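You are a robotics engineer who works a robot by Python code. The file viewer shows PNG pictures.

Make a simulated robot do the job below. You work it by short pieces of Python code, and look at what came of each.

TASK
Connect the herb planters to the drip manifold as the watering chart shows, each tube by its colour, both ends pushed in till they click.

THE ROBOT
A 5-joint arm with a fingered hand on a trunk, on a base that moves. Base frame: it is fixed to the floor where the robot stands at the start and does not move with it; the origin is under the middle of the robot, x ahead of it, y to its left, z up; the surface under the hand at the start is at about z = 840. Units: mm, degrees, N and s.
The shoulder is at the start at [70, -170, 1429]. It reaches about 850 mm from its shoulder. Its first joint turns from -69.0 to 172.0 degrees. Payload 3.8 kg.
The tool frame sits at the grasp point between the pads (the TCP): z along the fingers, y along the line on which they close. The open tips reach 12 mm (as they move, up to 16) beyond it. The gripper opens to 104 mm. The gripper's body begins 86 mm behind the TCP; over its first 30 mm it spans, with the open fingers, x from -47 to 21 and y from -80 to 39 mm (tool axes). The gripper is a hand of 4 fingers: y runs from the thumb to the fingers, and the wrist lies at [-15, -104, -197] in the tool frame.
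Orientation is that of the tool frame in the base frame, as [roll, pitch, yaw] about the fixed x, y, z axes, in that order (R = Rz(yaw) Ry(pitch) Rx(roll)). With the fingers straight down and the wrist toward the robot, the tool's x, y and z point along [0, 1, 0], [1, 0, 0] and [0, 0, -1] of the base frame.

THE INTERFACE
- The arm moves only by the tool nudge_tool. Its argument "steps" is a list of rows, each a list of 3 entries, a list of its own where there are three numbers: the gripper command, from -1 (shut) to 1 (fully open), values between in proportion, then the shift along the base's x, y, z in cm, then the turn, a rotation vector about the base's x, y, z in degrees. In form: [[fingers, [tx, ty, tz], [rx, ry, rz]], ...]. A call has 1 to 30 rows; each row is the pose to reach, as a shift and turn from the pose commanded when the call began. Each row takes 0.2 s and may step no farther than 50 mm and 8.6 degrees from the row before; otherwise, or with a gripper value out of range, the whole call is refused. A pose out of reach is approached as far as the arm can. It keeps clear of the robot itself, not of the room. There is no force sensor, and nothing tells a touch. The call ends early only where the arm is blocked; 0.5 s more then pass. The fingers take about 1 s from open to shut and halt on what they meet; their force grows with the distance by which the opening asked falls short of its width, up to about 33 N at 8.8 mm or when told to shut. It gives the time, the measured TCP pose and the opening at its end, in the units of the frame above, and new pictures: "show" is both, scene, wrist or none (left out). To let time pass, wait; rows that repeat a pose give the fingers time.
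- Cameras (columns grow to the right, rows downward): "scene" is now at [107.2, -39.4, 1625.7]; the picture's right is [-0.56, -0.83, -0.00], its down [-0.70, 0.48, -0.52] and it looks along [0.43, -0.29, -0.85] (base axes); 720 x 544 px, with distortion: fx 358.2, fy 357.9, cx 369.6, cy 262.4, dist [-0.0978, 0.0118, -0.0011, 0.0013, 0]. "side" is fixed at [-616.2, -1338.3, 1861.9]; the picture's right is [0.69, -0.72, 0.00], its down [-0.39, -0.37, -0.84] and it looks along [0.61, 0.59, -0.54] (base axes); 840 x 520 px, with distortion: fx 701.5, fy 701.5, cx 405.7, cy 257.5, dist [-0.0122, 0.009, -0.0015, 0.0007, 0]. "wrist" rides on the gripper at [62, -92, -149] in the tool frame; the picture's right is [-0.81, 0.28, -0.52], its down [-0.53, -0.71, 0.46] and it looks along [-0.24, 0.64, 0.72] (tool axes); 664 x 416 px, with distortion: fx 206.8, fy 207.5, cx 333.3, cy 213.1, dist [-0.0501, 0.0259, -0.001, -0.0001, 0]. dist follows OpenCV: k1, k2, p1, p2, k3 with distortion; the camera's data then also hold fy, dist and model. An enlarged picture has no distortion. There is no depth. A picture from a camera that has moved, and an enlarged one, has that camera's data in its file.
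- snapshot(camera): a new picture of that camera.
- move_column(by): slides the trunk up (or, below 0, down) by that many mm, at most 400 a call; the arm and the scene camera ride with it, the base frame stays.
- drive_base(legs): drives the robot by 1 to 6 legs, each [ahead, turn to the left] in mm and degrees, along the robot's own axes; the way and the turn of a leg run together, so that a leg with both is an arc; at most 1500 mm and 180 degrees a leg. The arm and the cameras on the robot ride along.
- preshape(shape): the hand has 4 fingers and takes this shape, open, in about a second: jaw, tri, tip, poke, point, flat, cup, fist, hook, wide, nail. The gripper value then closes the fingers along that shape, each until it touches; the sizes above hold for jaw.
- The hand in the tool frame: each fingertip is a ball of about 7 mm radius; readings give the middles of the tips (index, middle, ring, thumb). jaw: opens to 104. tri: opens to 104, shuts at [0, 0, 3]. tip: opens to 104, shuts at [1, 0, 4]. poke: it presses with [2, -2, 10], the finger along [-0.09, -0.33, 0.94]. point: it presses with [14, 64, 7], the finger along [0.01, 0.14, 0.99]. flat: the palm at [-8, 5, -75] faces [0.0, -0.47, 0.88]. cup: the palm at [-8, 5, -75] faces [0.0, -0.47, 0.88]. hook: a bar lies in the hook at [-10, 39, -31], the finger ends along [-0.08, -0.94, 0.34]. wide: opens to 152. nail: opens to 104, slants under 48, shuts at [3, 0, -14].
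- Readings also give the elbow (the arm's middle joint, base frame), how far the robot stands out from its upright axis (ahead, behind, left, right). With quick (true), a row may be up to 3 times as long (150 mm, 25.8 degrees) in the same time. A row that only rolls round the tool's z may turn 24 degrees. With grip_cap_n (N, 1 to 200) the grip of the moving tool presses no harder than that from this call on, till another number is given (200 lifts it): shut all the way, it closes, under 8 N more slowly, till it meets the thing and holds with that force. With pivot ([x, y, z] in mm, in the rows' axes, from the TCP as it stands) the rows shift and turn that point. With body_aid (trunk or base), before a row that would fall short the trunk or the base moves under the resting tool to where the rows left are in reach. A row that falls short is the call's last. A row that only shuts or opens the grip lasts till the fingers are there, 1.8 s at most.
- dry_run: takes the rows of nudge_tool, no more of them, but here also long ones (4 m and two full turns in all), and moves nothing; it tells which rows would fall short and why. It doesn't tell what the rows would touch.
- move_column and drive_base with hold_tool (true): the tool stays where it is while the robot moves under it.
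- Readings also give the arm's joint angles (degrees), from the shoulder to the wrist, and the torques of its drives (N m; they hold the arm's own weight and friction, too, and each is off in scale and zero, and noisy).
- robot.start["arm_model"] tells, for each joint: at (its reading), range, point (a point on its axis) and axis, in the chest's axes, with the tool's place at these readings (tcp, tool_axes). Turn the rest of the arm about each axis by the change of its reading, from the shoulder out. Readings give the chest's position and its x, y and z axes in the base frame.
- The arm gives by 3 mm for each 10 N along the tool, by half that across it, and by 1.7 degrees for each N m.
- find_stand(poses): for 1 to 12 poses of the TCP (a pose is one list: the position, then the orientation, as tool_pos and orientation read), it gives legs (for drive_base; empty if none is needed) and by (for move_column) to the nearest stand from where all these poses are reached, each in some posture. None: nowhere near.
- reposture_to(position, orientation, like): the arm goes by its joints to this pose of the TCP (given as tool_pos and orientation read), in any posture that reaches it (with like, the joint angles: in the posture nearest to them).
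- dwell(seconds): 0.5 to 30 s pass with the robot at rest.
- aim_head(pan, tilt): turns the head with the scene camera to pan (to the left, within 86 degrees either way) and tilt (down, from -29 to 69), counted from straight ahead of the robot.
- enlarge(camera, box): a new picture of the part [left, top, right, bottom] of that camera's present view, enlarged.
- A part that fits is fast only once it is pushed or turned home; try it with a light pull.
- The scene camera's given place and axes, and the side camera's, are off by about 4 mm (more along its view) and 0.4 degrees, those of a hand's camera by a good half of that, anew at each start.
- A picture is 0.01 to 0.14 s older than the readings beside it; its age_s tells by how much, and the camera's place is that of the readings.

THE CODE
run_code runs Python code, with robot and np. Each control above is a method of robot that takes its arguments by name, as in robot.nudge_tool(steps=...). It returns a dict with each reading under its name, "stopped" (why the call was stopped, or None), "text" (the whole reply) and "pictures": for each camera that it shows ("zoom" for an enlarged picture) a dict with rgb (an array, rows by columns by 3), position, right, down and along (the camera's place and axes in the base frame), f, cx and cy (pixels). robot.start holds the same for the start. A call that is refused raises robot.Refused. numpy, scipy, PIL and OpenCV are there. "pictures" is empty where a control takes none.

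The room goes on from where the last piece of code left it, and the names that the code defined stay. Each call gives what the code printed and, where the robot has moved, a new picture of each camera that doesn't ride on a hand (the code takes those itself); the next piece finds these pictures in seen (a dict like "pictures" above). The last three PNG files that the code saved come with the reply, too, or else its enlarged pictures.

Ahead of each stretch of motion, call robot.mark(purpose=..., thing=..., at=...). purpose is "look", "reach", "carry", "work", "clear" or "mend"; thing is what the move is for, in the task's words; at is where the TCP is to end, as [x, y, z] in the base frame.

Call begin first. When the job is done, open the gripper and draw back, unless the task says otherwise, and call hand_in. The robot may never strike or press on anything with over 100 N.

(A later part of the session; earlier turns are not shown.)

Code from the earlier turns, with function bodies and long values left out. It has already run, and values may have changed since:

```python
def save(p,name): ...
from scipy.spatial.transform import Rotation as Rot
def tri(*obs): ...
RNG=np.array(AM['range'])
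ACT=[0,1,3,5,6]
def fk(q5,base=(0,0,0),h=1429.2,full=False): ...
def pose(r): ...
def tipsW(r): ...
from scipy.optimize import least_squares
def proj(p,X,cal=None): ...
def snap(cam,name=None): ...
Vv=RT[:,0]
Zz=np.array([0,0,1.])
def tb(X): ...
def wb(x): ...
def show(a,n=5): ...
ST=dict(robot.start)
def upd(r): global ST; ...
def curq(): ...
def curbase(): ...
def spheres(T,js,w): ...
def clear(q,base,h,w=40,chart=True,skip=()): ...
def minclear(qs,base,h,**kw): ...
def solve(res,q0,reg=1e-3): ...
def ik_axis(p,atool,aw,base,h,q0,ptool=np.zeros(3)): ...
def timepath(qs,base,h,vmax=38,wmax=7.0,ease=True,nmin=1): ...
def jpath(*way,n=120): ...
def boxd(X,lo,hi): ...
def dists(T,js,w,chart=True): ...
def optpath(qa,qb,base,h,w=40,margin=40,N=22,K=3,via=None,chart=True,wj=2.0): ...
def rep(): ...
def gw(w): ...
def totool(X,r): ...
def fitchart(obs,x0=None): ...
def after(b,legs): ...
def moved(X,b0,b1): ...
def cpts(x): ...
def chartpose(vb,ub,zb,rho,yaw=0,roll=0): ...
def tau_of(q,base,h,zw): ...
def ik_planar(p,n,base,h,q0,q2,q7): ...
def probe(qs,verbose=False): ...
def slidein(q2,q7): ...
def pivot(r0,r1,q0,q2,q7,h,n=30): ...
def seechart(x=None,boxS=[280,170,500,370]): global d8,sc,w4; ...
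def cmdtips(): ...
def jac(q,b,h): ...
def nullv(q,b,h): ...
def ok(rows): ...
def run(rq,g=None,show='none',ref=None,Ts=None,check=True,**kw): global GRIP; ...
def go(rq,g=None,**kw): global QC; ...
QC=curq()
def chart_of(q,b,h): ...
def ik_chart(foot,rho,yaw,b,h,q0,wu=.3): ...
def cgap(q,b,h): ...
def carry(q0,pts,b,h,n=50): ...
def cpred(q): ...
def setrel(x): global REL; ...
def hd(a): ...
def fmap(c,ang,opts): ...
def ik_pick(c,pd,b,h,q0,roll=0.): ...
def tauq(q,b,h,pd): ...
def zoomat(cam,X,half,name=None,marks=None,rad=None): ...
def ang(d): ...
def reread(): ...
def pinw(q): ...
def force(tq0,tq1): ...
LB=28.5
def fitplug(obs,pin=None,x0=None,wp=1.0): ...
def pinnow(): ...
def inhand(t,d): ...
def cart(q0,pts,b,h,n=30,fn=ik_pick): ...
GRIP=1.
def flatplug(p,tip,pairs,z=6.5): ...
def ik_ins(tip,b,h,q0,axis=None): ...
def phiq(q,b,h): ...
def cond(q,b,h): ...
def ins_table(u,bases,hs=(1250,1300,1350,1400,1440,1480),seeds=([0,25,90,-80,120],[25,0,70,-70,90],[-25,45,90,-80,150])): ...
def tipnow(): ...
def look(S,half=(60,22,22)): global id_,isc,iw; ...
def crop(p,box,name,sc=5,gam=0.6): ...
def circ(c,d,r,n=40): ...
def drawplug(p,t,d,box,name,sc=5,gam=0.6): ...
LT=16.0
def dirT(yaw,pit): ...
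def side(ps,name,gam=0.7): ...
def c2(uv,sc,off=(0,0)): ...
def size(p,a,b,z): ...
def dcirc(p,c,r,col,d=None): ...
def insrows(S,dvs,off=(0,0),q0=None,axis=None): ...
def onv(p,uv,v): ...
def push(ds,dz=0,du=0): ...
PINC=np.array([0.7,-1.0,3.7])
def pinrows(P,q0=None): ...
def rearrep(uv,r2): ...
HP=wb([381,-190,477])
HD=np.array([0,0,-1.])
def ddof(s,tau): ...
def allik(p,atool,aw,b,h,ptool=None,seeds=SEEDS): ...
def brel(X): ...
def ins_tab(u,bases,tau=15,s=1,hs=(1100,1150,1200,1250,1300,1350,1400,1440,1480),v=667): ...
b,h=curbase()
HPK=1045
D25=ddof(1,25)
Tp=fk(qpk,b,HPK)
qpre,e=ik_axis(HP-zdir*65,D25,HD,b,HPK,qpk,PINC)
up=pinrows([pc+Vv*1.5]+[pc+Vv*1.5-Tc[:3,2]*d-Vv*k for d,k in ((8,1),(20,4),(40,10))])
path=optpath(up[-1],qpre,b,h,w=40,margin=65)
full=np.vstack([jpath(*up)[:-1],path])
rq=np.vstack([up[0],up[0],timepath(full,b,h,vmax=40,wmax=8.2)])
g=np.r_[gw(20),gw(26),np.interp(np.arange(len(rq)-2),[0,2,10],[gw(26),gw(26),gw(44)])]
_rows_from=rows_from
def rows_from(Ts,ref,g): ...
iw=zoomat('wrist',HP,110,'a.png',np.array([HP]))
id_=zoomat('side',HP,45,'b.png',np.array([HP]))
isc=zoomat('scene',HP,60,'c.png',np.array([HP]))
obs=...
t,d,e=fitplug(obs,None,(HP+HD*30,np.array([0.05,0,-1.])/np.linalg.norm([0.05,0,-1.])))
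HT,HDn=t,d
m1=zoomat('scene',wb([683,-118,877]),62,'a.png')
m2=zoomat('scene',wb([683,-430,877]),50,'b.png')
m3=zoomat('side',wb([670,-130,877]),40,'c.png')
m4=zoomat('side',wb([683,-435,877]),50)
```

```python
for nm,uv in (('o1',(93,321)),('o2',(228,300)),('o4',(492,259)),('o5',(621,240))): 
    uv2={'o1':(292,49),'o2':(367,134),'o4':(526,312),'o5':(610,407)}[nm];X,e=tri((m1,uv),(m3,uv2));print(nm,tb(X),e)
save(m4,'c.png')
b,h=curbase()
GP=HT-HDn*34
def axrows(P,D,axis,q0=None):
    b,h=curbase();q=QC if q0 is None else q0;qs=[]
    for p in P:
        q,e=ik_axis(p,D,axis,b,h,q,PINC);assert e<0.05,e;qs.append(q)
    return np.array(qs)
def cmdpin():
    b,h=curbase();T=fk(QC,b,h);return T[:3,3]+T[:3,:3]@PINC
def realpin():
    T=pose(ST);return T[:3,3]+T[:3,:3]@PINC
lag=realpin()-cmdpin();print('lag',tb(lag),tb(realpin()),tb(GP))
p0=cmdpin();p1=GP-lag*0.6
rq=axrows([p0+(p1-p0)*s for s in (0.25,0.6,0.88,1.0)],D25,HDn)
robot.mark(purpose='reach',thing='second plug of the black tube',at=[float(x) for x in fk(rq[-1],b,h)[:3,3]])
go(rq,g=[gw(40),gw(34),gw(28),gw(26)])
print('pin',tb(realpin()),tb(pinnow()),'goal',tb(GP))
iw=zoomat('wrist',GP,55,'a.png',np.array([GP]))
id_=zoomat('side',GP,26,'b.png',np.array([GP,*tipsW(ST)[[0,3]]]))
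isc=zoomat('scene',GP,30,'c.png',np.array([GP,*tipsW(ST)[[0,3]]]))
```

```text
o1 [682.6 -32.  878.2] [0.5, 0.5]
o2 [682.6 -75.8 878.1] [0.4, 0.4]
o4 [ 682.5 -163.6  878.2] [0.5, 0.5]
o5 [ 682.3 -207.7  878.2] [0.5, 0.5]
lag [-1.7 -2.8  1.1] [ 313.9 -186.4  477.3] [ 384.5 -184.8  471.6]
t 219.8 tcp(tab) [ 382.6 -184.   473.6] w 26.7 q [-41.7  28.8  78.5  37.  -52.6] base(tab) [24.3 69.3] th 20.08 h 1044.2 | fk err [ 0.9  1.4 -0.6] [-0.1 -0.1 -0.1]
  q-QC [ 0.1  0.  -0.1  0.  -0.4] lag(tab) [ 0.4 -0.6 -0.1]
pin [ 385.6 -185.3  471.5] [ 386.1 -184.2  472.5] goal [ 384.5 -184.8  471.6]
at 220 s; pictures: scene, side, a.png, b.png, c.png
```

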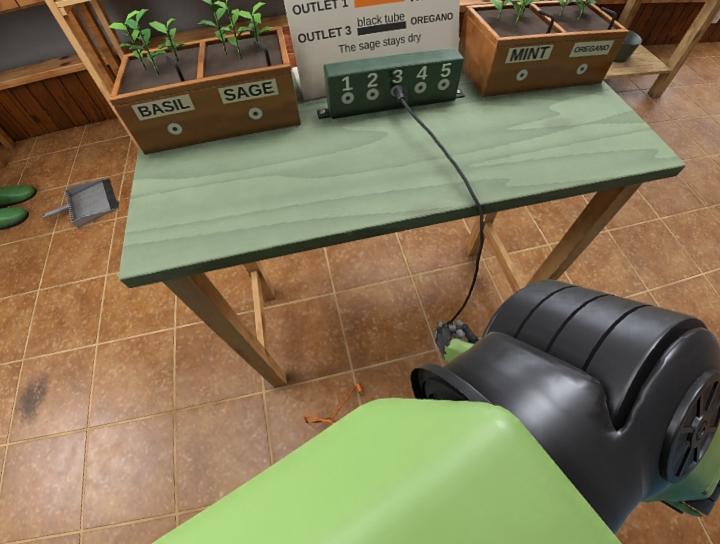

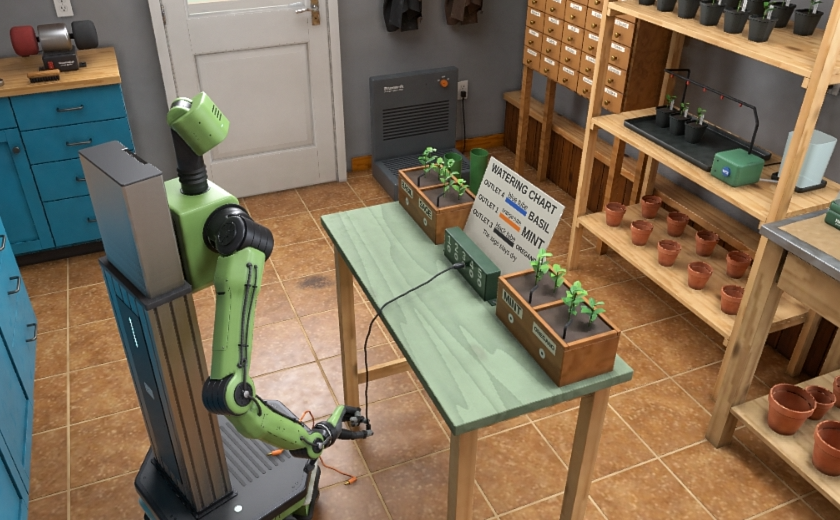

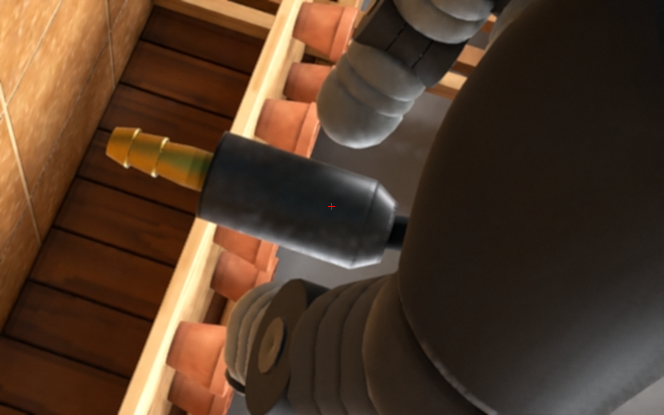

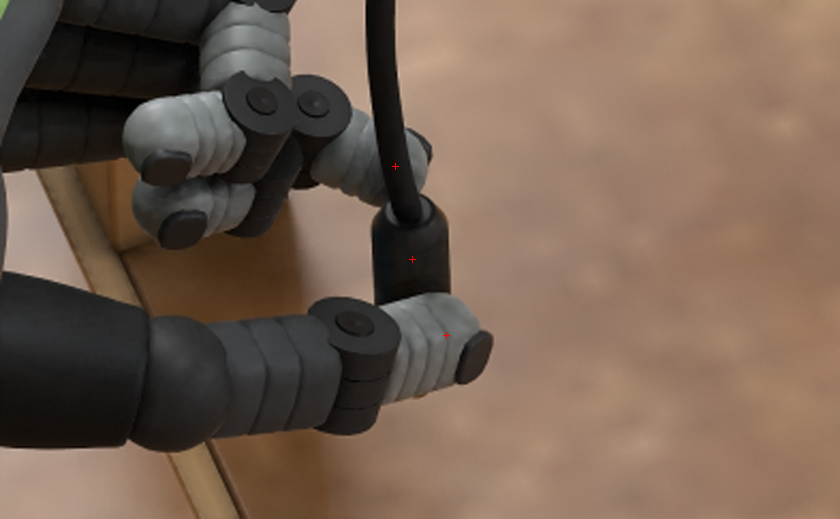

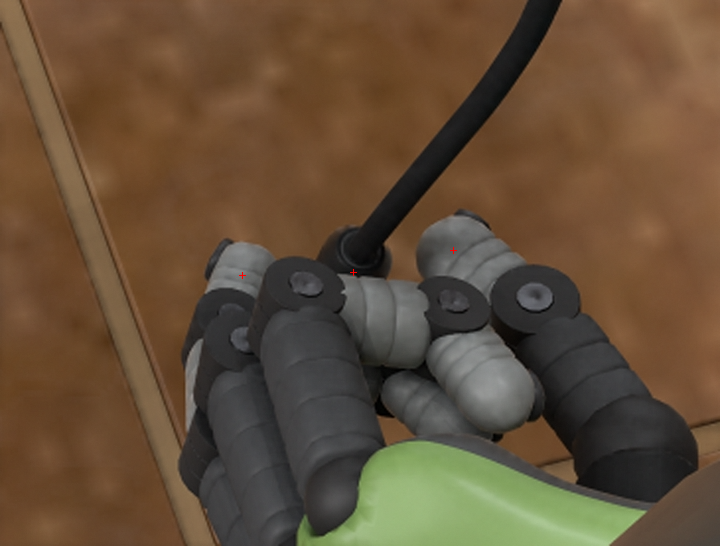

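```python
go(QC[None,:],g=[-1],grip_cap_n=10)
print(ST['fingertips'])
iw=zoomat('wrist',GP,55,'a.png')
isc=zoomat('scene',GP,30,'b.png')
id_=zoomat('side',GP,26,'c.png')
```

```text
t 221.3 tcp(tab) [ 382.5 -184.   473.5] w 11.8 q [-41.7  28.8  78.5  37.  -52.6] base(tab) [24.3 69.3] th 20.08 h 1044.2 | fk err [ 1.   1.4 -0.5] [-0.1 -0.1 -0.1]
  q-QC [ 0.1  0.  -0.1  0.  -0.4] lag(tab) [ 0.4 -0.6 -0.1]
[[1.0, 8.9, 2.9], [-8.9, -3.2, -51.5], [-25.5, -6.8, -60.2], [-0.7, -14.1, 2.0]]
at 221 s; pictures: scene, side, a.png, b.png, c.png
```

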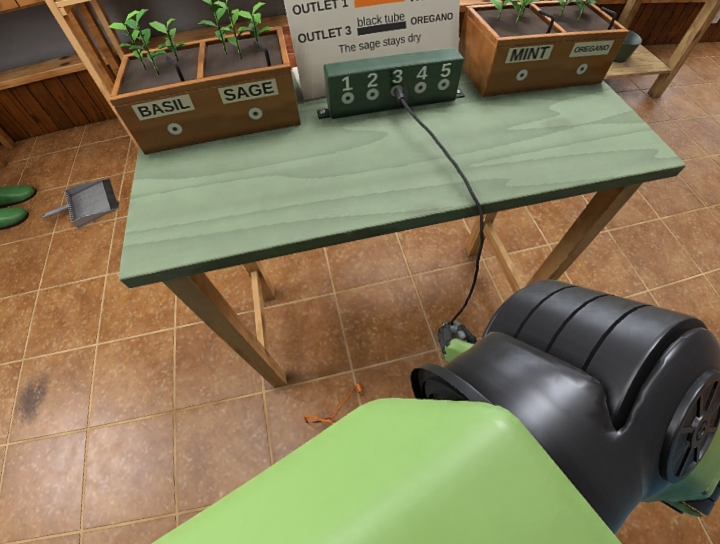

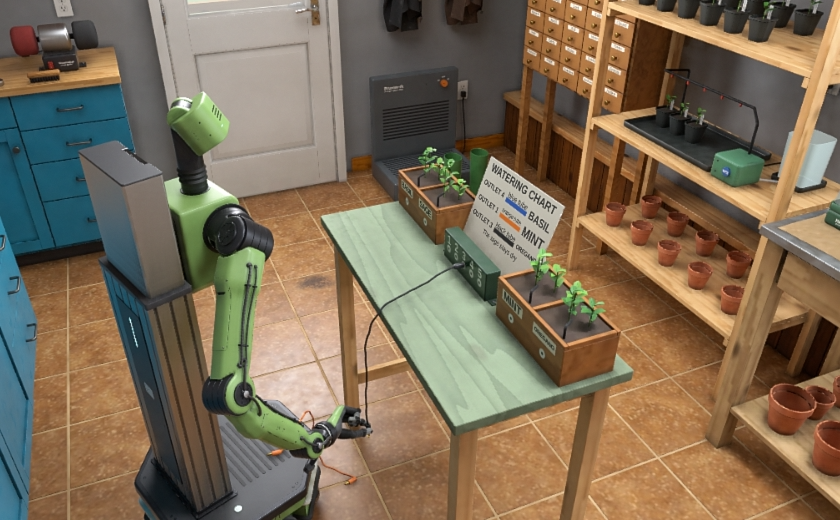

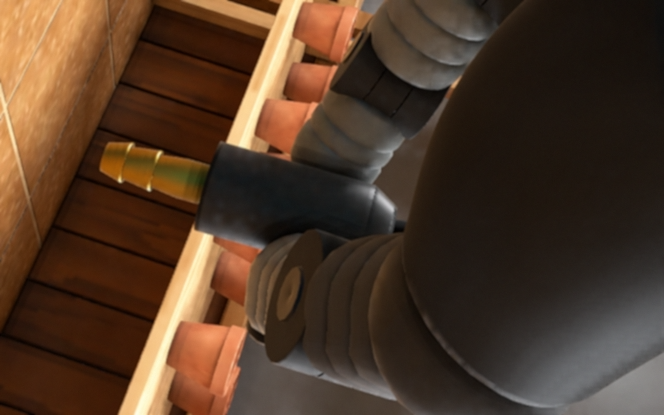

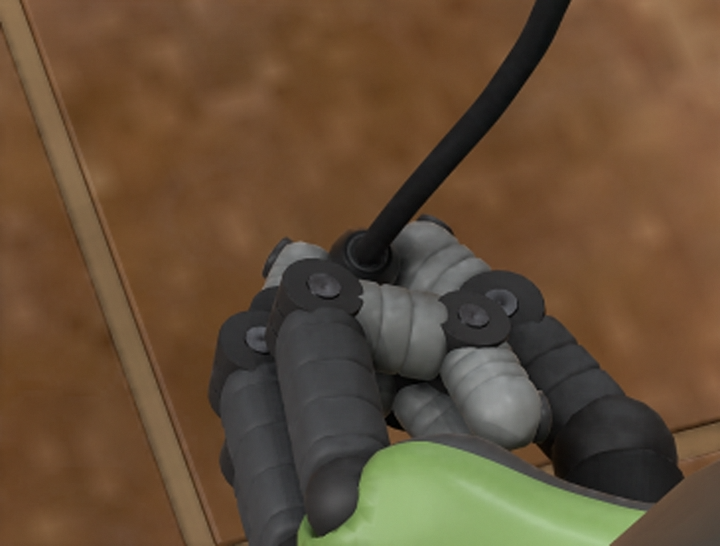

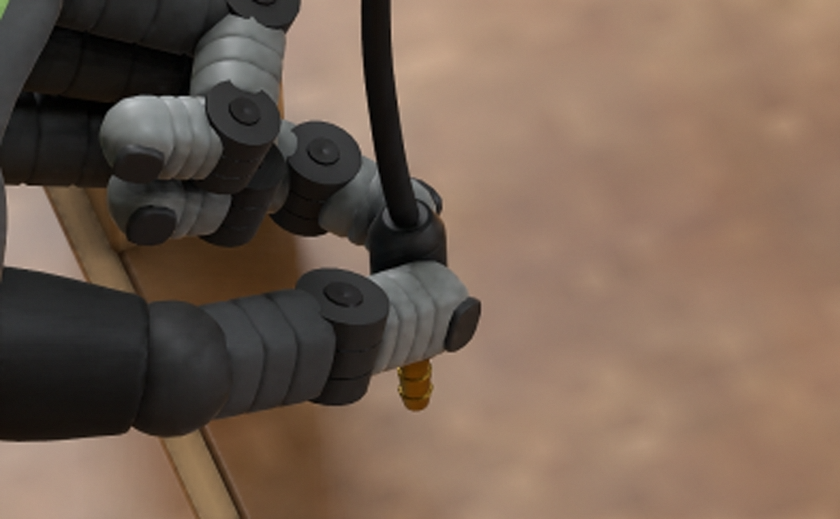

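```python
obs=[(iw,'tip',(103,157)),(iw,'front',(208,186)),(iw,'side',(300,162)),(id_,'tip',(417,402)),(id_,'rear',(405,217)),(isc,'rear',(369,252))]
t,d,e=fitplug(obs,None,(HT,HDn));print(tb(t),tb(d)*57.3,e)
TT,DD=inhand(t,d)
for nm,uv in (('mint',(156,314)),('oreg',(559,251))): print(nm,tb(onv(m2,uv,682.5)))
SO=wb([683.3,-499.5,877.5])
b,h=curbase();HI=1290
qi,e=ik_ins(SO-Vv*28,b,HI,[8,55,58,-60,111]);print(qi,e)
qe,e=ik_ins(SO+Vv*24,b,HI,qi);print(qe,e,clear(qe,b,HI,w=14))
qv,e=ik_ins(SO-Vv*60+Zz*25,b,HI,qi)
path=optpath(QC,qv,b,HI,w=14,margin=60)
full=np.vstack([path[:-1],jpath(qv,qi)])
rq=timepath(full,b,HI,vmax=38,wmax=8)
print(len(rq),minclear(rq,b,HI,w=14))
for q in rq: T=fk(q,b,HI);tp=tb(T[:3,3]+T[:3,:3]@TT);print(q.round(),tp.round(),tb(T[:3,:3]@DD).round(1),round(np.linalg.norm(tb(T[:3,3])-[655,-118,877])))
save(m4,'c.png')
```

```text
[ 383.6 -188.2  437.9] [ -0.3  -2.4 -57.2] 0.560125521386412
tip in tool [31.9 -4.2 15.9] tau 23.9 yaw -2.7 grip behind tip 34.5 axis off pinch [ 0.2  0.  -0.5]
mint [ 682.5 -367.   877.4]
oreg [ 682.5 -503.2  877.6]
[ -4.5  57.7  68.6 -65.9 121.9] 1.434045108395962e-05
[ 14.2  52.9  51.5 -58.8 108.5] 2.6801739561303172e-05 {'table': (27, 10), 'plR': (0, 7), 'plL': (386, 0), 'man': (142, 0), 'plantsR': (5, 4), 'plantsL': (401, 0), 'chart': (152, 4)}
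32 {'table': (26, 10), 'plR': (52, 7), 'plL': (318, 4), 'man': (132, 4), 'plantsR': (57, 4), 'plantsL': (344, 4), 'chart': (184, 4)}
[-43.  30.  82.  32. -49.] [ 381. -189.  683.] [-0.1 -0.  -1. ] 323
[-45.  33.  87.  24. -43.] [ 374. -194.  683.] [-0.2 -0.  -1. ] 326
[-48.  36.  93.  14. -35.] [ 364. -198.  686.] [-0.3 -0.  -0.9] 331
[-51.  40.  99.   4. -28.] [ 352. -202.  693.] [-0.4 -0.  -0.9] 336
[-53.  43. 105.  -6. -21.] [ 339. -205.  702.] [-0.5  0.  -0.9] 342
[-55.  46. 111. -16. -13.] [ 326. -208.  713.] [-0.6  0.  -0.8] 347
[-57.  49. 116. -25.  -5.] [ 315. -212.  727.] [-0.7  0.1 -0.7] 353
[-58.  53. 121. -35.   3.] [ 305. -216.  742.] [-0.7  0.1 -0.7] 357
[-59.  56. 125. -45.  11.] [ 297. -222.  759.] [-0.7  0.2 -0.7] 361
[-59.  59. 129. -54.  20.] [ 293. -229.  776.] [-0.7  0.2 -0.7] 364
[-60.  62. 132. -63.  28.] [ 293. -237.  793.] [-0.7  0.3 -0.7] 365
[-59.  65. 134. -71.  36.] [ 298. -246.  808.] [-0.6  0.3 -0.7] 364
[-59.  67. 136. -77.  43.] [ 306. -256.  822.] [-0.5  0.4 -0.8] 362
[-58.  69. 136. -83.  50.] [ 318. -266.  834.] [-0.4  0.4 -0.8] 358
[-57.  71. 136. -88.  57.] [ 332. -277.  844.] [-0.3  0.4 -0.9] 353
[-55.  72. 135. -92.  64.] [ 350. -288.  853.] [-0.2  0.4 -0.9] 348
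[-54.  73. 134. -95.  70.] [ 370. -300.  861.] [-0.1  0.4 -0.9] 342
[-52.  74. 131. -97.  75.] [ 391. -312.  867.] [ 0.1  0.4 -0.9] 336
[-49.  75. 129. -98.  81.] [ 415. -326.  873.] [ 0.2  0.4 -0.9] 331
[-47.  75. 125. -98.  86.] [ 439. -340.  878.] [ 0.3  0.4 -0.9] 327
[-45.  75. 122. -97.  91.] [ 463. -355.  883.] [ 0.4  0.3 -0.8] 325
[-42.  74. 117. -96.  96.] [ 487. -371.  888.] [ 0.6  0.3 -0.8] 325
[-39.  74. 113. -94. 101.] [ 511. -387.  892.] [ 0.7  0.3 -0.7] 328
[-36.  73. 108. -92. 106.] [ 533. -404.  896.] [ 0.8  0.3 -0.6] 334
[-33.  71. 104. -89. 111.] [ 554. -422.  899.] [ 0.8  0.2 -0.5] 341
[-30.  70.  99. -86. 115.] [ 572. -439.  901.] [ 0.9  0.2 -0.4] 351
[-26.  69.  94. -83. 120.] [ 589. -456.  903.] [ 0.9  0.2 -0.3] 361
[-23.  67.  89. -79. 124.] [ 603. -473.  904.] [ 1.   0.1 -0.2] 372
[-20.  65.  84. -76. 129.] [ 616. -489.  903.] [ 1.   0.  -0.1] 383
[-14.  63.  78. -72. 130.] [ 630. -502.  898.] [ 1. -0.  0.] 391
[ -7.  59.  71. -68. 124.] [ 647. -502.  884.] [ 1. -0.  0.] 388
[ -4.  58.  69. -66. 122.] [ 655. -500.  877.] [ 1. -0. -0.] 385
at 221 s; pictures: c.png
```

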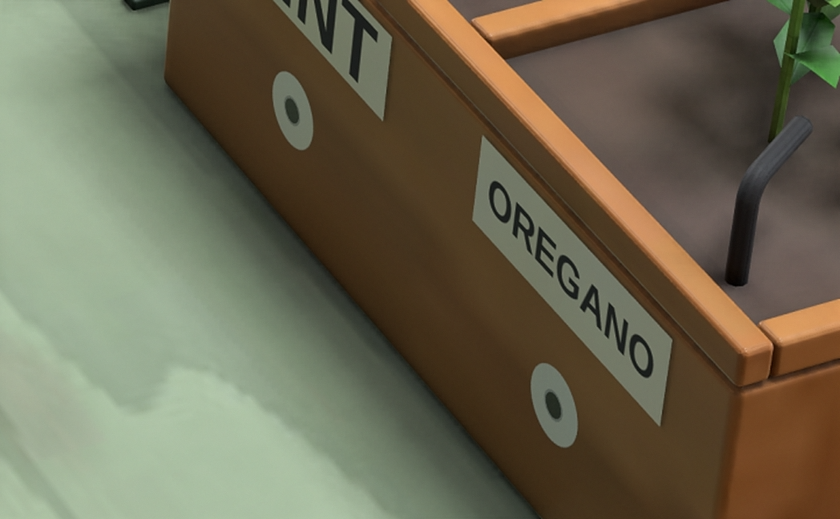

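```python
Xm,e=tri((m2,(156,314)),(m4,(292,110)));print(tb(Xm),e)
Xo,e=tri((m2,(559,251)),(m4,(553,405)));print(tb(Xo),e)
SO=Xo+wb([0.5,1,-0.5]);SM=Xm+wb([0.5,1,-0.5])
def timepath(qs,base,h,vmax=38,wmax=7.0,ease=True,nmin=1,jmax=11.5):
    Ts=[fk(q,base,h) for q in qs]
    ds=[max(np.linalg.norm(b[:3,3]-a[:3,3])/vmax,np.degrees(Rot.from_matrix(b[:3,:3]@a[:3,:3].T).magnitude())/wmax,np.abs(q1-q0).max()/jmax) for a,b,q0,q1 in zip(Ts,Ts[1:],qs,qs[1:])]
    s=np.r_[0,np.cumsum(ds)];tot=s[-1]
    n=max(nmin,int(np.ceil(tot+(1.7 if ease and tot>1 else 0))))
    w=np.ones(n)
    if ease and n>=3:
        w[0]=.5;w[-1]=.3
        if n>=5:w[-2]=.7;w[1]=.85
    t=np.cumsum(w)/w.sum()*tot
    return np.array([[np.interp(x,s,np.array(qs)[:,j]) for j in range(5)] for x in t])
def golong(rq,g=None,**kw):
    n=len(rq);k=int(np.ceil(n/30));g=np.broadcast_to(GRIP if g is None else g,n)
    for ix in np.array_split(np.arange(n),k): r=go(rq[ix],g=g[ix],**kw)
    return r
qi,e=ik_ins(SO-Vv*28,b,HI,qi);qv,e=ik_ins(SO-Vv*60+Zz*20,b,HI,qi)
robot.mark(purpose='carry',thing='black tube plug to the oregano planter',at=[float(x) for x in fk(qi,b,HI)[:3,3]])
upd(robot.move_column(by=HI-curbase()[1]));rep()
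b,h=curbase()
path=optpath(QC,qv,b,h,w=14,margin=55)
full=np.vstack([path[:-1],jpath(qv,qi)])
rq=timepath(full,b,h,vmax=42,wmax=8.4)
print(len(rq),minclear(rq,b,h,w=14))
id_=zoomat('side',realpin(),70,'a.png')
isc=zoomat('scene',realpin(),80,'b.png')
```

```text
[ 681.9 -366.1  878.3] [0.5, 0.5]
[ 681.5 -501.9  878.6] [0.3, 0.3]
t 224.7 tcp(tab) [ 380.2 -183.7  718.4] w 10.7 q [-42.2  29.2  79.   37.  -52.4] base(tab) [23.1 67.4] th 20.08 h 1287.5 | fk err [-0.3 -1.  -0.2] [ 0.  -0.  -0.1]
30 {'table': (24, 10), 'plR': (55, 7), 'plL': (323, 4), 'man': (134, 4), 'plantsR': (59, 4), 'plantsL': (349, 4), 'chart': (187, 4)}
at 225 s; pictures: scene, side, a.png, b.png
```

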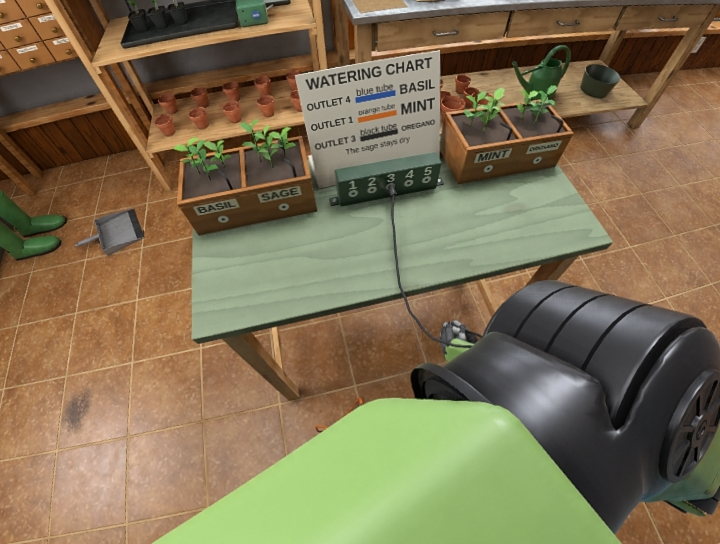

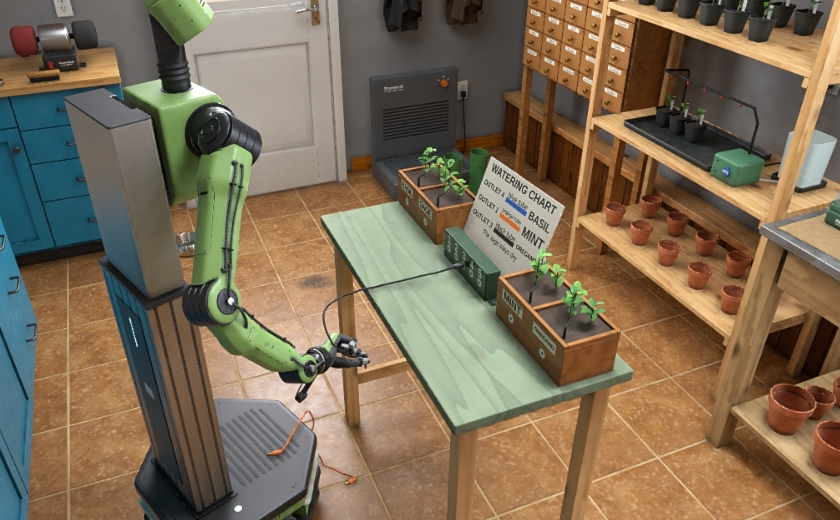

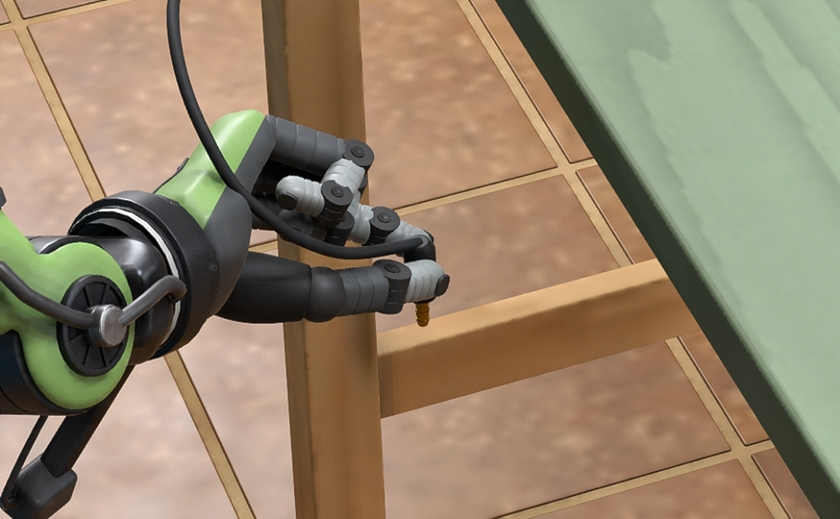

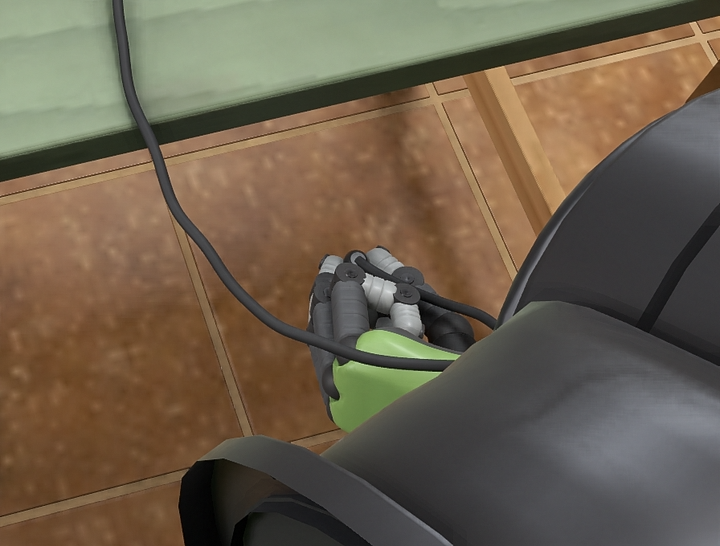

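```python
A3=wb([640,-118,870])
def tubedir(rq,A,b,h):
    for q in rq:
        T=fk(q,b,h);d=A-T[:3,3];n=np.linalg.norm(d);print(q.round(),tb(T[:3,3]).round(),'fingers',tb(T[:3,2]).round(1),'to anchor(tool)',(d@T[:3,:3]/n).round(1),round(n))
tubedir(rq[::3],A3,b,h)
def mkvia(A,dmin,dmax=540):
    def via(t,F):
        r=[]
        for ti,(T,js) in zip(t,F):
            d=A-T[:3,3];n=np.linalg.norm(d);e=d@T[:3,:3]/n;w=min(1,ti/0.3,(1-ti)/0.25)
            r+=[1.0*max(0,300+(dmin-300)*w-n),2*max(0,n-dmax),150*max(0,0.25*w-0.2*(1-w)-e[2])]
        return np.array(r)
    return via
path2=optpath(QC,qv,b,h,w=14,margin=50,via=mkvia(A3,490),K=4)
rq2=timepath(np.vstack([path2[:-1],jpath(qv,qi)]),b,h,vmax=42,wmax=8.4)
print(len(rq2),minclear(rq2,b,h,w=14));tubedir(rq2[::2],A3,b,h)
```

```text
[-43.  31.  82.  32. -48.] [ 382. -188.  715.] fingers [ 0.9 -0.1 -0.5] to anchor(tool) [-0.8  0.3  0.5] 309
[-50.  40.  99.   3. -26.] [ 368. -205.  722.] fingers [ 0.6 -0.2 -0.8] to anchor(tool) [-0.9  0.5  0.1] 322
[-56.  51. 116. -29.  -0.] [ 340. -223.  752.] fingers [ 0.3 -0.4 -0.9] to anchor(tool) [-0.8  0.6 -0.2] 339
[-59.  60. 129. -58.  26.] [ 322. -251.  801.] fingers [-0.  -0.6 -0.8] to anchor(tool) [-0.5  0.8 -0.4] 352
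[-58.  68. 134. -81.  50.] [ 332. -285.  850.] fingers [-0.2 -0.7 -0.7] to anchor(tool) [ 0.   0.9 -0.5] 351
[-54.  73. 132. -94.  71.] [ 371. -322.  885.] fingers [-0.2 -0.7 -0.7] to anchor(tool) [ 0.5  0.7 -0.5] 338
[-47.  75. 124. -98.  89.] [ 430. -363.  906.] fingers [-0.1 -0.6 -0.8] to anchor(tool) [ 0.9  0.2 -0.5] 325
[-38.  73. 111. -93. 104.] [ 494. -411.  915.] fingers [ 0.  -0.5 -0.8] to anchor(tool) [ 0.9 -0.4 -0.4] 330
[-28.  69.  95. -84. 118.] [ 548. -461.  913.] fingers [ 0.2 -0.4 -0.9] to anchor(tool) [ 0.6 -0.8 -0.3] 358
[-16.  63.  79. -72. 131.] [ 587. -505.  897.] fingers [ 0.4 -0.3 -0.8] to anchor(tool) [ 0.2 -1.  -0.2] 392
29 {'table': (24, 10), 'plR': (55, 7), 'plL': (388, 0), 'man': (140, 4), 'plantsR': (59, 4), 'plantsL': (408, 0), 'chart': (187, 4)}
[-42.  31.  75.  40. -48.] [ 376. -203.  713.] fingers [ 0.9 -0.1 -0.4] to anchor(tool) [-0.8  0.4  0.5] 319
[-43.  38.  64.  52. -30.] [ 357. -278.  712.] fingers [ 0.8 -0.  -0.6] to anchor(tool) [-0.7  0.6  0.4] 361
[-45.  47.  52.  63. -11.] [ 343. -357.  734.] fingers [ 0.7  0.  -0.7] to anchor(tool) [-0.5  0.8  0.3] 405
[-46.  54.  41.  72.  10.] [ 338. -430.  774.] fingers [ 0.5  0.1 -0.8] to anchor(tool) [-0.3  0.9  0.2] 444
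[-46.  61.  30.  79.  33.] [ 349. -490.  826.] fingers [ 0.4  0.1 -0.9] to anchor(tool) [0.  1.  0.2] 474
[-44.  66.  23.  79.  53.] [ 375. -531.  869.] fingers [ 0.2  0.1 -1. ] to anchor(tool) [0.4 0.9 0.2] 491
[-41.  70.  20.  72.  71.] [ 413. -558.  893.] fingers [ 0.2  0.1 -1. ] to anchor(tool) [0.7 0.7 0.2] 496
[-39.  73.  24.  59.  88.] [ 462. -577.  904.] fingers [ 0.2  0.1 -1. ] to anchor(tool) [0.9 0.4 0.3] 493
[-39.  76.  32.  40. 104.] [ 516. -586.  907.] fingers [ 0.2  0.1 -1. ] to anchor(tool) [1.  0.  0.3] 486
[-39.  78.  43.  18. 118.] [ 565. -586.  907.] fingers [ 0.3  0.1 -1. ] to anchor(tool) [ 0.9 -0.4  0.2] 475
[-37.  78.  53.  -5. 127.] [ 596. -579.  905.] fingers [ 0.4 -0.  -0.9] to anchor(tool) [ 0.8 -0.6  0.1] 465
[-32.  75.  63. -28. 132.] [ 606. -567.  904.] fingers [ 0.5 -0.1 -0.9] to anchor(tool) [ 0.6 -0.8 -0. ] 452
[-25.  70.  72. -51. 133.] [ 600. -544.  901.] fingers [ 0.5 -0.3 -0.8] to anchor(tool) [ 0.4 -0.9 -0.2] 429
[-16.  63.  79. -72. 131.] [ 587. -505.  897.] fingers [ 0.4 -0.3 -0.8] to anchor(tool) [ 0.2 -1.  -0.2] 392
[ -5.  58.  69. -66. 122.] [ 617. -505.  878.] fingers [ 0.4 -0.3 -0.9] to anchor(tool) [ 0.1 -1.  -0.2] 388
at 225 s; pictures: none, as the robot has not moved
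```

```python
def optpath2(qa,qb,base,h,via,w=14,margin=50,N=24,K=4,wj=2.0,c0=None,chart=True):
    t=np.linspace(0,1,N);B=np.array([np.sin(np.pi*(k+1)*t) for k in range(K)]).T
    qa=np.array(qa,float);qb=np.array(qb,float)
    Da=dists(*fk(qa,base,h,True),w,chart);Db=dists(*fk(qb,base,h,True),w,chart)
    lo=RNG[ACT,0]+4;hi=RNG[ACT,1]-4;lo=lo.copy();lo[2]=32;lo[1]=5
    lo=np.minimum(lo,np.minimum(qa,qb))
    def f(c):
        Q=qa+np.outer(t,qb-qa)+B@c.reshape(K,5);F=[fk(q,base,h,True) for q in Q]
        p=np.array([T[:3,3] for T,_ in F]);Rm=np.array([T[:3,:3].ravel() for T,_ in F])
        r=[np.diff(p,axis=0).ravel(),wj*np.diff(Q,axis=0).ravel(),100*np.diff(Rm,axis=0).ravel()]
        for ti,(T,js) in zip(t,F):
            m=np.minimum(margin,np.minimum(Da+ti*300,Db+(1-ti)*300))
            r.append(3*np.maximum(m-dists(T,js,w,chart),0).max(0))
        r.append(20*np.maximum(np.maximum(lo-Q,Q-hi),0).ravel())
        if via is not None:r.append(via(t,F))
        return np.concatenate(r)
    s=least_squares(f,np.zeros(K*5) if c0 is None else c0,max_nfev=40)
    t2=np.linspace(0,1,120);B2=np.array([np.sin(np.pi*(k+1)*t2) for k in range(K)]).T
    return qa+np.outer(t2,qb-qa)+B2@s.x.reshape(K,5)
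def mkvia(A,dmin,dmax=540,ez=0.6):
    def via(t,F):
        r=[]
        for ti,(T,js) in zip(t,F):
            d=A-T[:3,3];n=np.linalg.norm(d);e=d@T[:3,:3]/n;w=min(1,ti/0.3,(1-ti)/0.3);w2=min(1,(1-ti)/0.35)
            r+=[0.6*max(0,300+(dmin-300)*w-n),2*max(0,n-dmax),250*max(0,ez*w2-0.2*(1-w2)-e[2])]
        return np.array(r)
    return via
qv2,e=ik_ins(SO-Vv*55+Zz*30,b,h,qi)
path2=optpath2(QC,qv2,b,h,mkvia(A3,450))
rq2=timepath(np.vstack([path2[:-1],jpath(qv2,qi)]),b,h,vmax=44,wmax=8.4,jmax=12.5)
print(len(rq2),minclear(rq2,b,h,w=14));tubedir(rq2[::2],A3,b,h)
```

```text
32 {'table': (24, 10), 'plR': (48, 7), 'plL': (385, 0), 'man': (140, 4), 'plantsR': (59, 4), 'plantsL': (404, 0), 'chart': (187, 4)}
[-42.  31.  75.  43. -47.] [ 375. -199.  718.] fingers [ 0.9 -0.1 -0.4] to anchor(tool) [-0.8  0.4  0.5] 316
[-42.  37.  61.  65. -29.] [ 352. -258.  738.] fingers [ 0.9  0.1 -0.5] to anchor(tool) [-0.6  0.6  0.6] 347
[-43.  44.  50.  81.  -9.] [ 334. -310.  773.] fingers [ 0.8  0.3 -0.6] to anchor(tool) [-0.5  0.6  0.6] 374
[-43.  50.  43.  90.  11.] [ 330. -349.  809.] fingers [ 0.6  0.4 -0.7] to anchor(tool) [-0.4  0.7  0.6] 392
[-43.  56.  38.  94.  32.] [ 337. -380.  839.] fingers [ 0.4  0.5 -0.8] to anchor(tool) [-0.3  0.8  0.6] 402
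[-43.  61.  34.  93.  51.] [ 354. -405.  863.] fingers [ 0.3  0.5 -0.8] to anchor(tool) [-0.1  0.8  0.5] 406
[-42.  65.  32.  88.  70.] [ 379. -429.  880.] fingers [ 0.1  0.5 -0.8] to anchor(tool) [0.1 0.9 0.5] 406
[-42.  69.  31.  81.  87.] [ 412. -454.  893.] fingers [ 0.1  0.5 -0.8] to anchor(tool) [0.4 0.7 0.5] 407
[-42.  72.  32.  70. 103.] [ 449. -481.  901.] fingers [ 0.1  0.5 -0.8] to anchor(tool) [0.7 0.5 0.6] 411
[-42.  75.  35.  56. 118.] [ 493. -510.  905.] fingers [ 0.1  0.5 -0.9] to anchor(tool) [0.8 0.1 0.6] 420
[-42.  78.  41.  36. 130.] [ 544. -533.  905.] fingers [ 0.2  0.4 -0.9] to anchor(tool) [ 0.8 -0.3  0.5] 428
[-40.  79.  50.  12. 137.] [ 589. -545.  902.] fingers [ 0.4  0.2 -0.9] to anchor(tool) [ 0.7 -0.6  0.4] 431
[-35.  76.  60. -13. 138.] [ 613. -549.  901.] fingers [ 0.5  0.1 -0.9] to anchor(tool) [ 0.6 -0.8  0.1] 432
[-28.  72.  68. -37. 136.] [ 617. -543.  903.] fingers [ 0.5 -0.1 -0.8] to anchor(tool) [ 0.4 -0.9 -0. ] 426
[-20.  67.  77. -62. 133.] [ 603. -521.  907.] fingers [ 0.5 -0.3 -0.8] to anchor(tool) [ 0.3 -0.9 -0.2] 406
[ -8.  60.  72. -68. 125.] [ 609. -506.  888.] fingers [ 0.4 -0.3 -0.9] to anchor(tool) [ 0.1 -1.  -0.2] 390
at 225 s; pictures: none, as the robot has not moved
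```

```python
go(rq2[:17])
id_=zoomat('side',realpin(),80,'a.png')
iw=snap('wrist','b.png')
```

```text
t 228.5 tcp(tab) [ 449.4 -480.2  904.3] w 10.7 q [-42.   72.   31.6  70.6 103.4] base(tab) [22.9 66.8] th 20.08 h 1290.4 | fk err [-1.5 -1.3  0.2] [-0.   0.  -0.1]
  q-QC [ 0.1 -0.  -0.3  0.5 -0.1] lag(tab) [-0.6 -0.1  1. ]
at 229 s; pictures: scene, side, a.png, b.png
```

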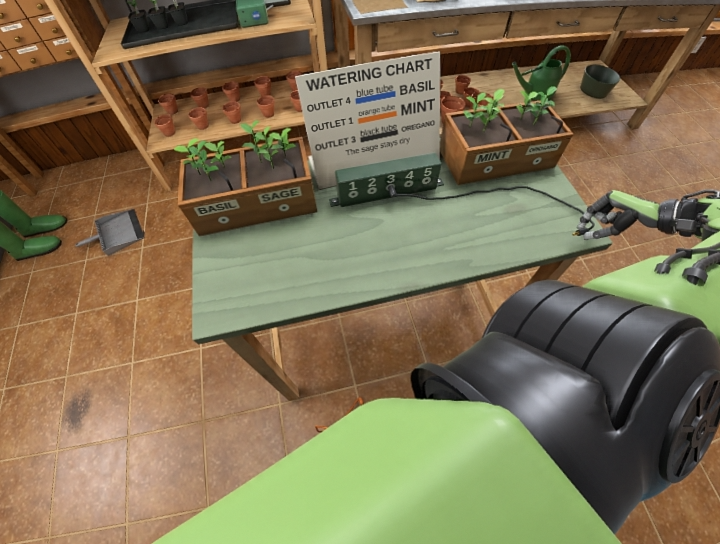

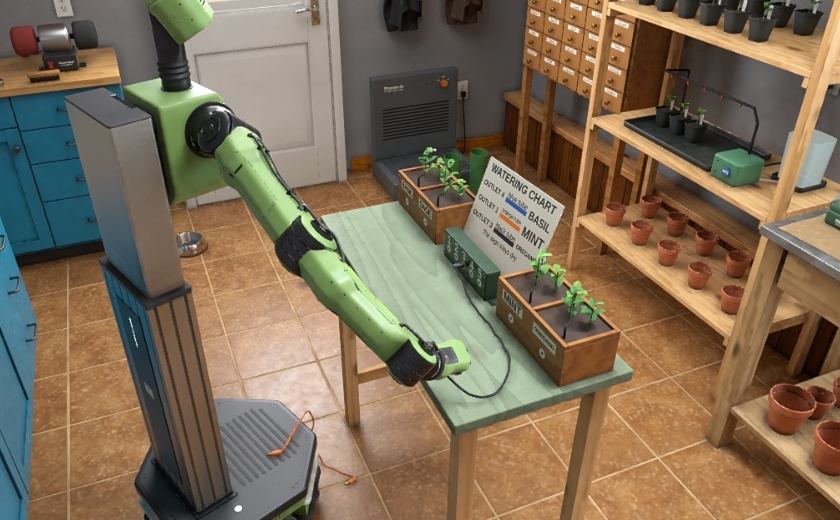

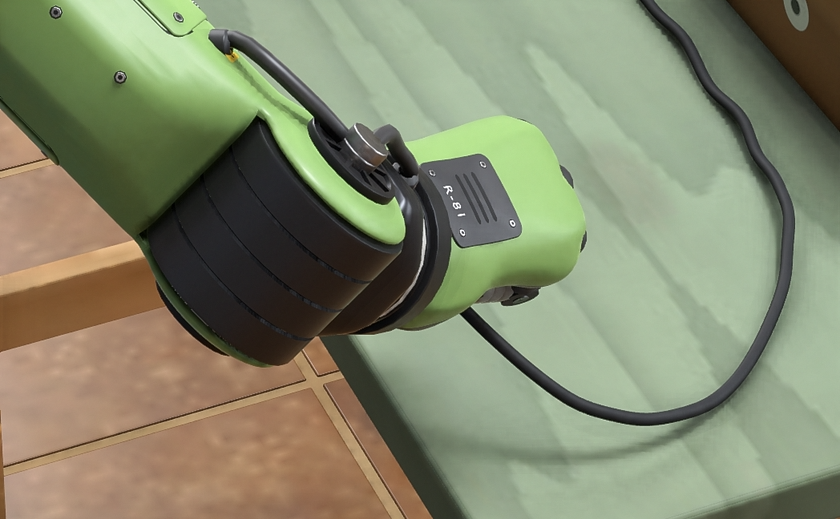

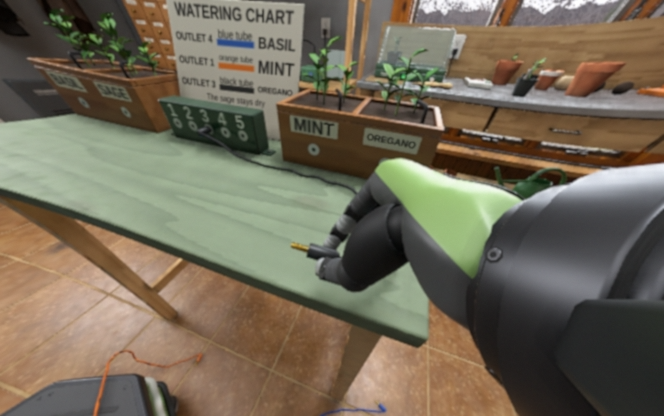

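```python
go(rq2[17:])
look(SO,(70,28,30))
print(tb(tipnow()),tb(SO))
```

```text
t 232.1 tcp(tab) [ 617.3 -504.1  881. ] w 10.7 q [ -5.   58.   68.8 -65.8 121.7] base(tab) [22.6 66.6] th 20.08 h 1290.6 | fk err [-1.2 -0.8 -0.4] [-0.  -0.1  0. ]
  q-QC [-0.1  0.   0.1  0.1 -0.6] lag(tab) [-0.1  0.3 -0.3]
pred tip/socket px  wrist [[411.0, 224.0], [262.0, 185.0]] side [[335.0, 287.0], [506.0, 234.0]] scene [[393.0, 323.0], [324.0, 235.0]]
[ 653.  -501.8  878.4] [ 682.  -500.9  878.1]
at 232 s; pictures: scene, side, a.png, b.png, c.png
```

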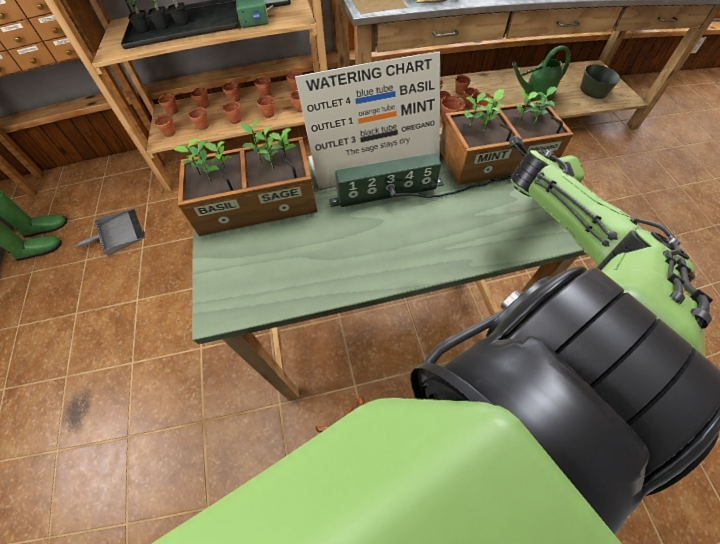

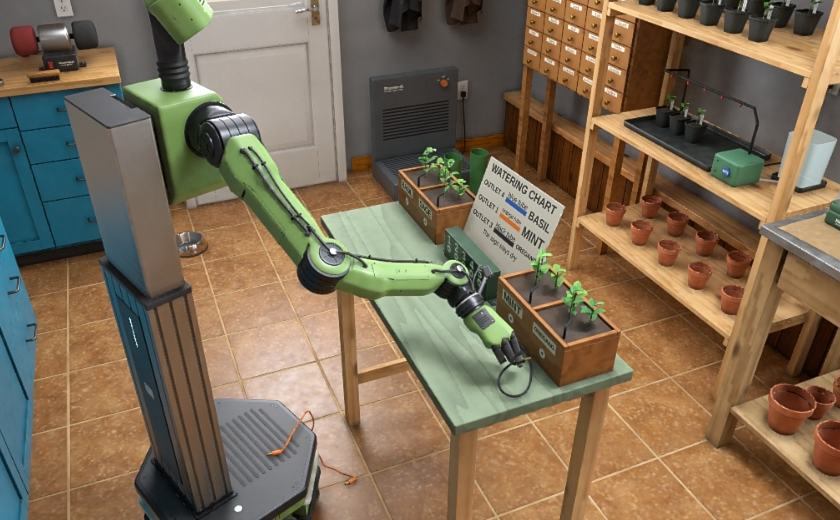

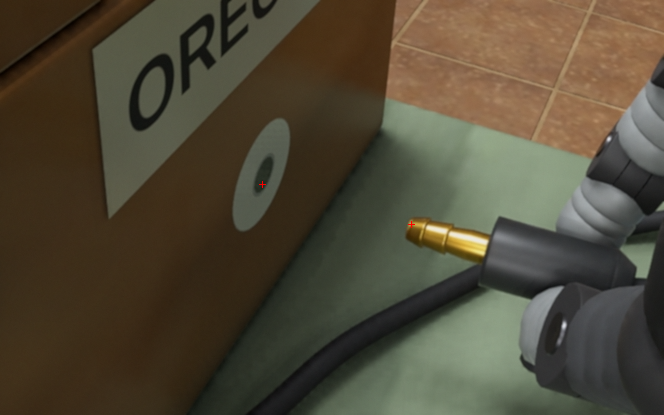

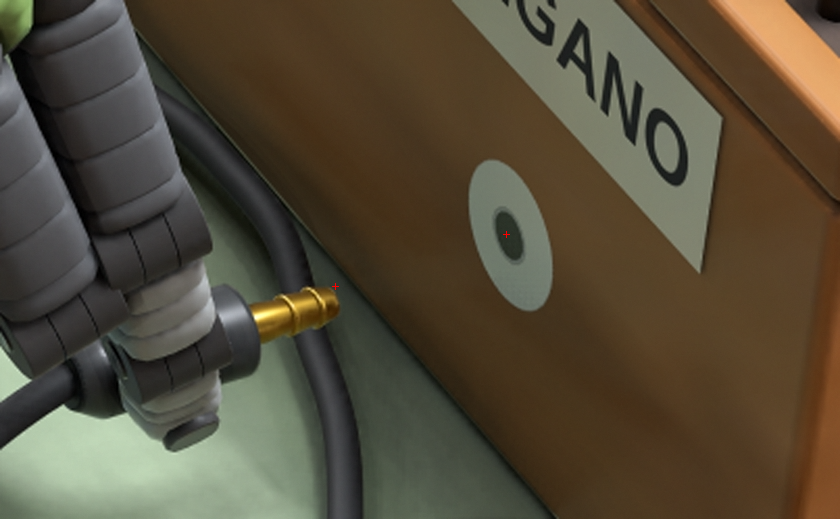

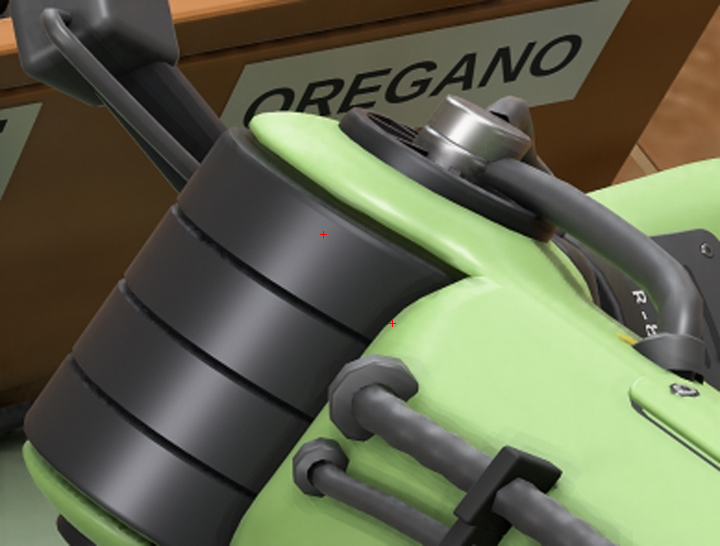

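```python
Sx,e=tri((iw,(263,174)),(id_,(509,235)));print('socket',tb(Sx),e)
obs=[(iw,'tip',(408,230)),(iw,'front',(489,252)),(iw,'side',(600,243)),(id_,'tip',(333,303)),(id_,'front',(236,331)),(id_,'rear',(73,384))]
T=pose(ST);t,d,e=fitplug(obs,None,(tipnow(),T[:3,:3]@DD));print(tb(t),tb(d)*57.3,e, tb(tri((iw,(408,230)),(id_,(333,303)))[0]))
TT,DD=inhand(t,d);SO=Sx
def cmdtip():
    b,h=curbase();T=fk(QC,b,h);return T[:3,3]+T[:3,:3]@TT
def approach(S,dvs):
    """rows that take the tip, as measured now, to S+dv, relative to the commanded pose"""
    return insrows(cmdtip()+(S-tipnow()),dvs)
robot.mark(purpose='carry',thing='black tube plug to the oregano planter',at=[float(x) for x in pose(ST)[:3,3]+SO-tipnow()-Vv*4])
go(approach(SO,(-21,-12,-6,-4)))
tq0=np.array(ST['joint torques'])
look(SO,(45,26,30));print(tb(tipnow()),tb(SO))
```

```text
socket [ 682.1 -502.2  879.2] [0.5, 0.5]
[ 653.1 -502.1  876. ] [57.2  2.4 -1.5] 0.29970988306724194 [ 653.1 -502.3  876. ]
tip in tool [31.  -4.6 18.2] tau 24.2 yaw -4.9 grip behind tip 34.0 axis off pinch [-0.5  0.9  1.3]
t 233.3 tcp(tab) [ 641.6 -504.5  882. ] w 10.7 q [  3.9  55.5  61.9 -64.2 117.2] base(tab) [22.6 66.7] th 20.08 h 1290.6 | fk err [-0.4 -0.1  1.1] [-0.  0. -0.]
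  q-QC [-0.3  0.1  0.1  0.4 -0.1] lag(tab) [-0.1 -0.3 -0.4]
pred tip/socket px  wrist [[351.0, 209.0], [311.0, 200.0]] side [[414.0, 269.0], [437.0, 248.0]] scene [[355.0, 287.0], [342.0, 269.0]]
[ 677.6 -503.6  877.9] [ 682.1 -502.2  879.2]
at 233 s; pictures: scene, side, a.png, b.png, c.png
```

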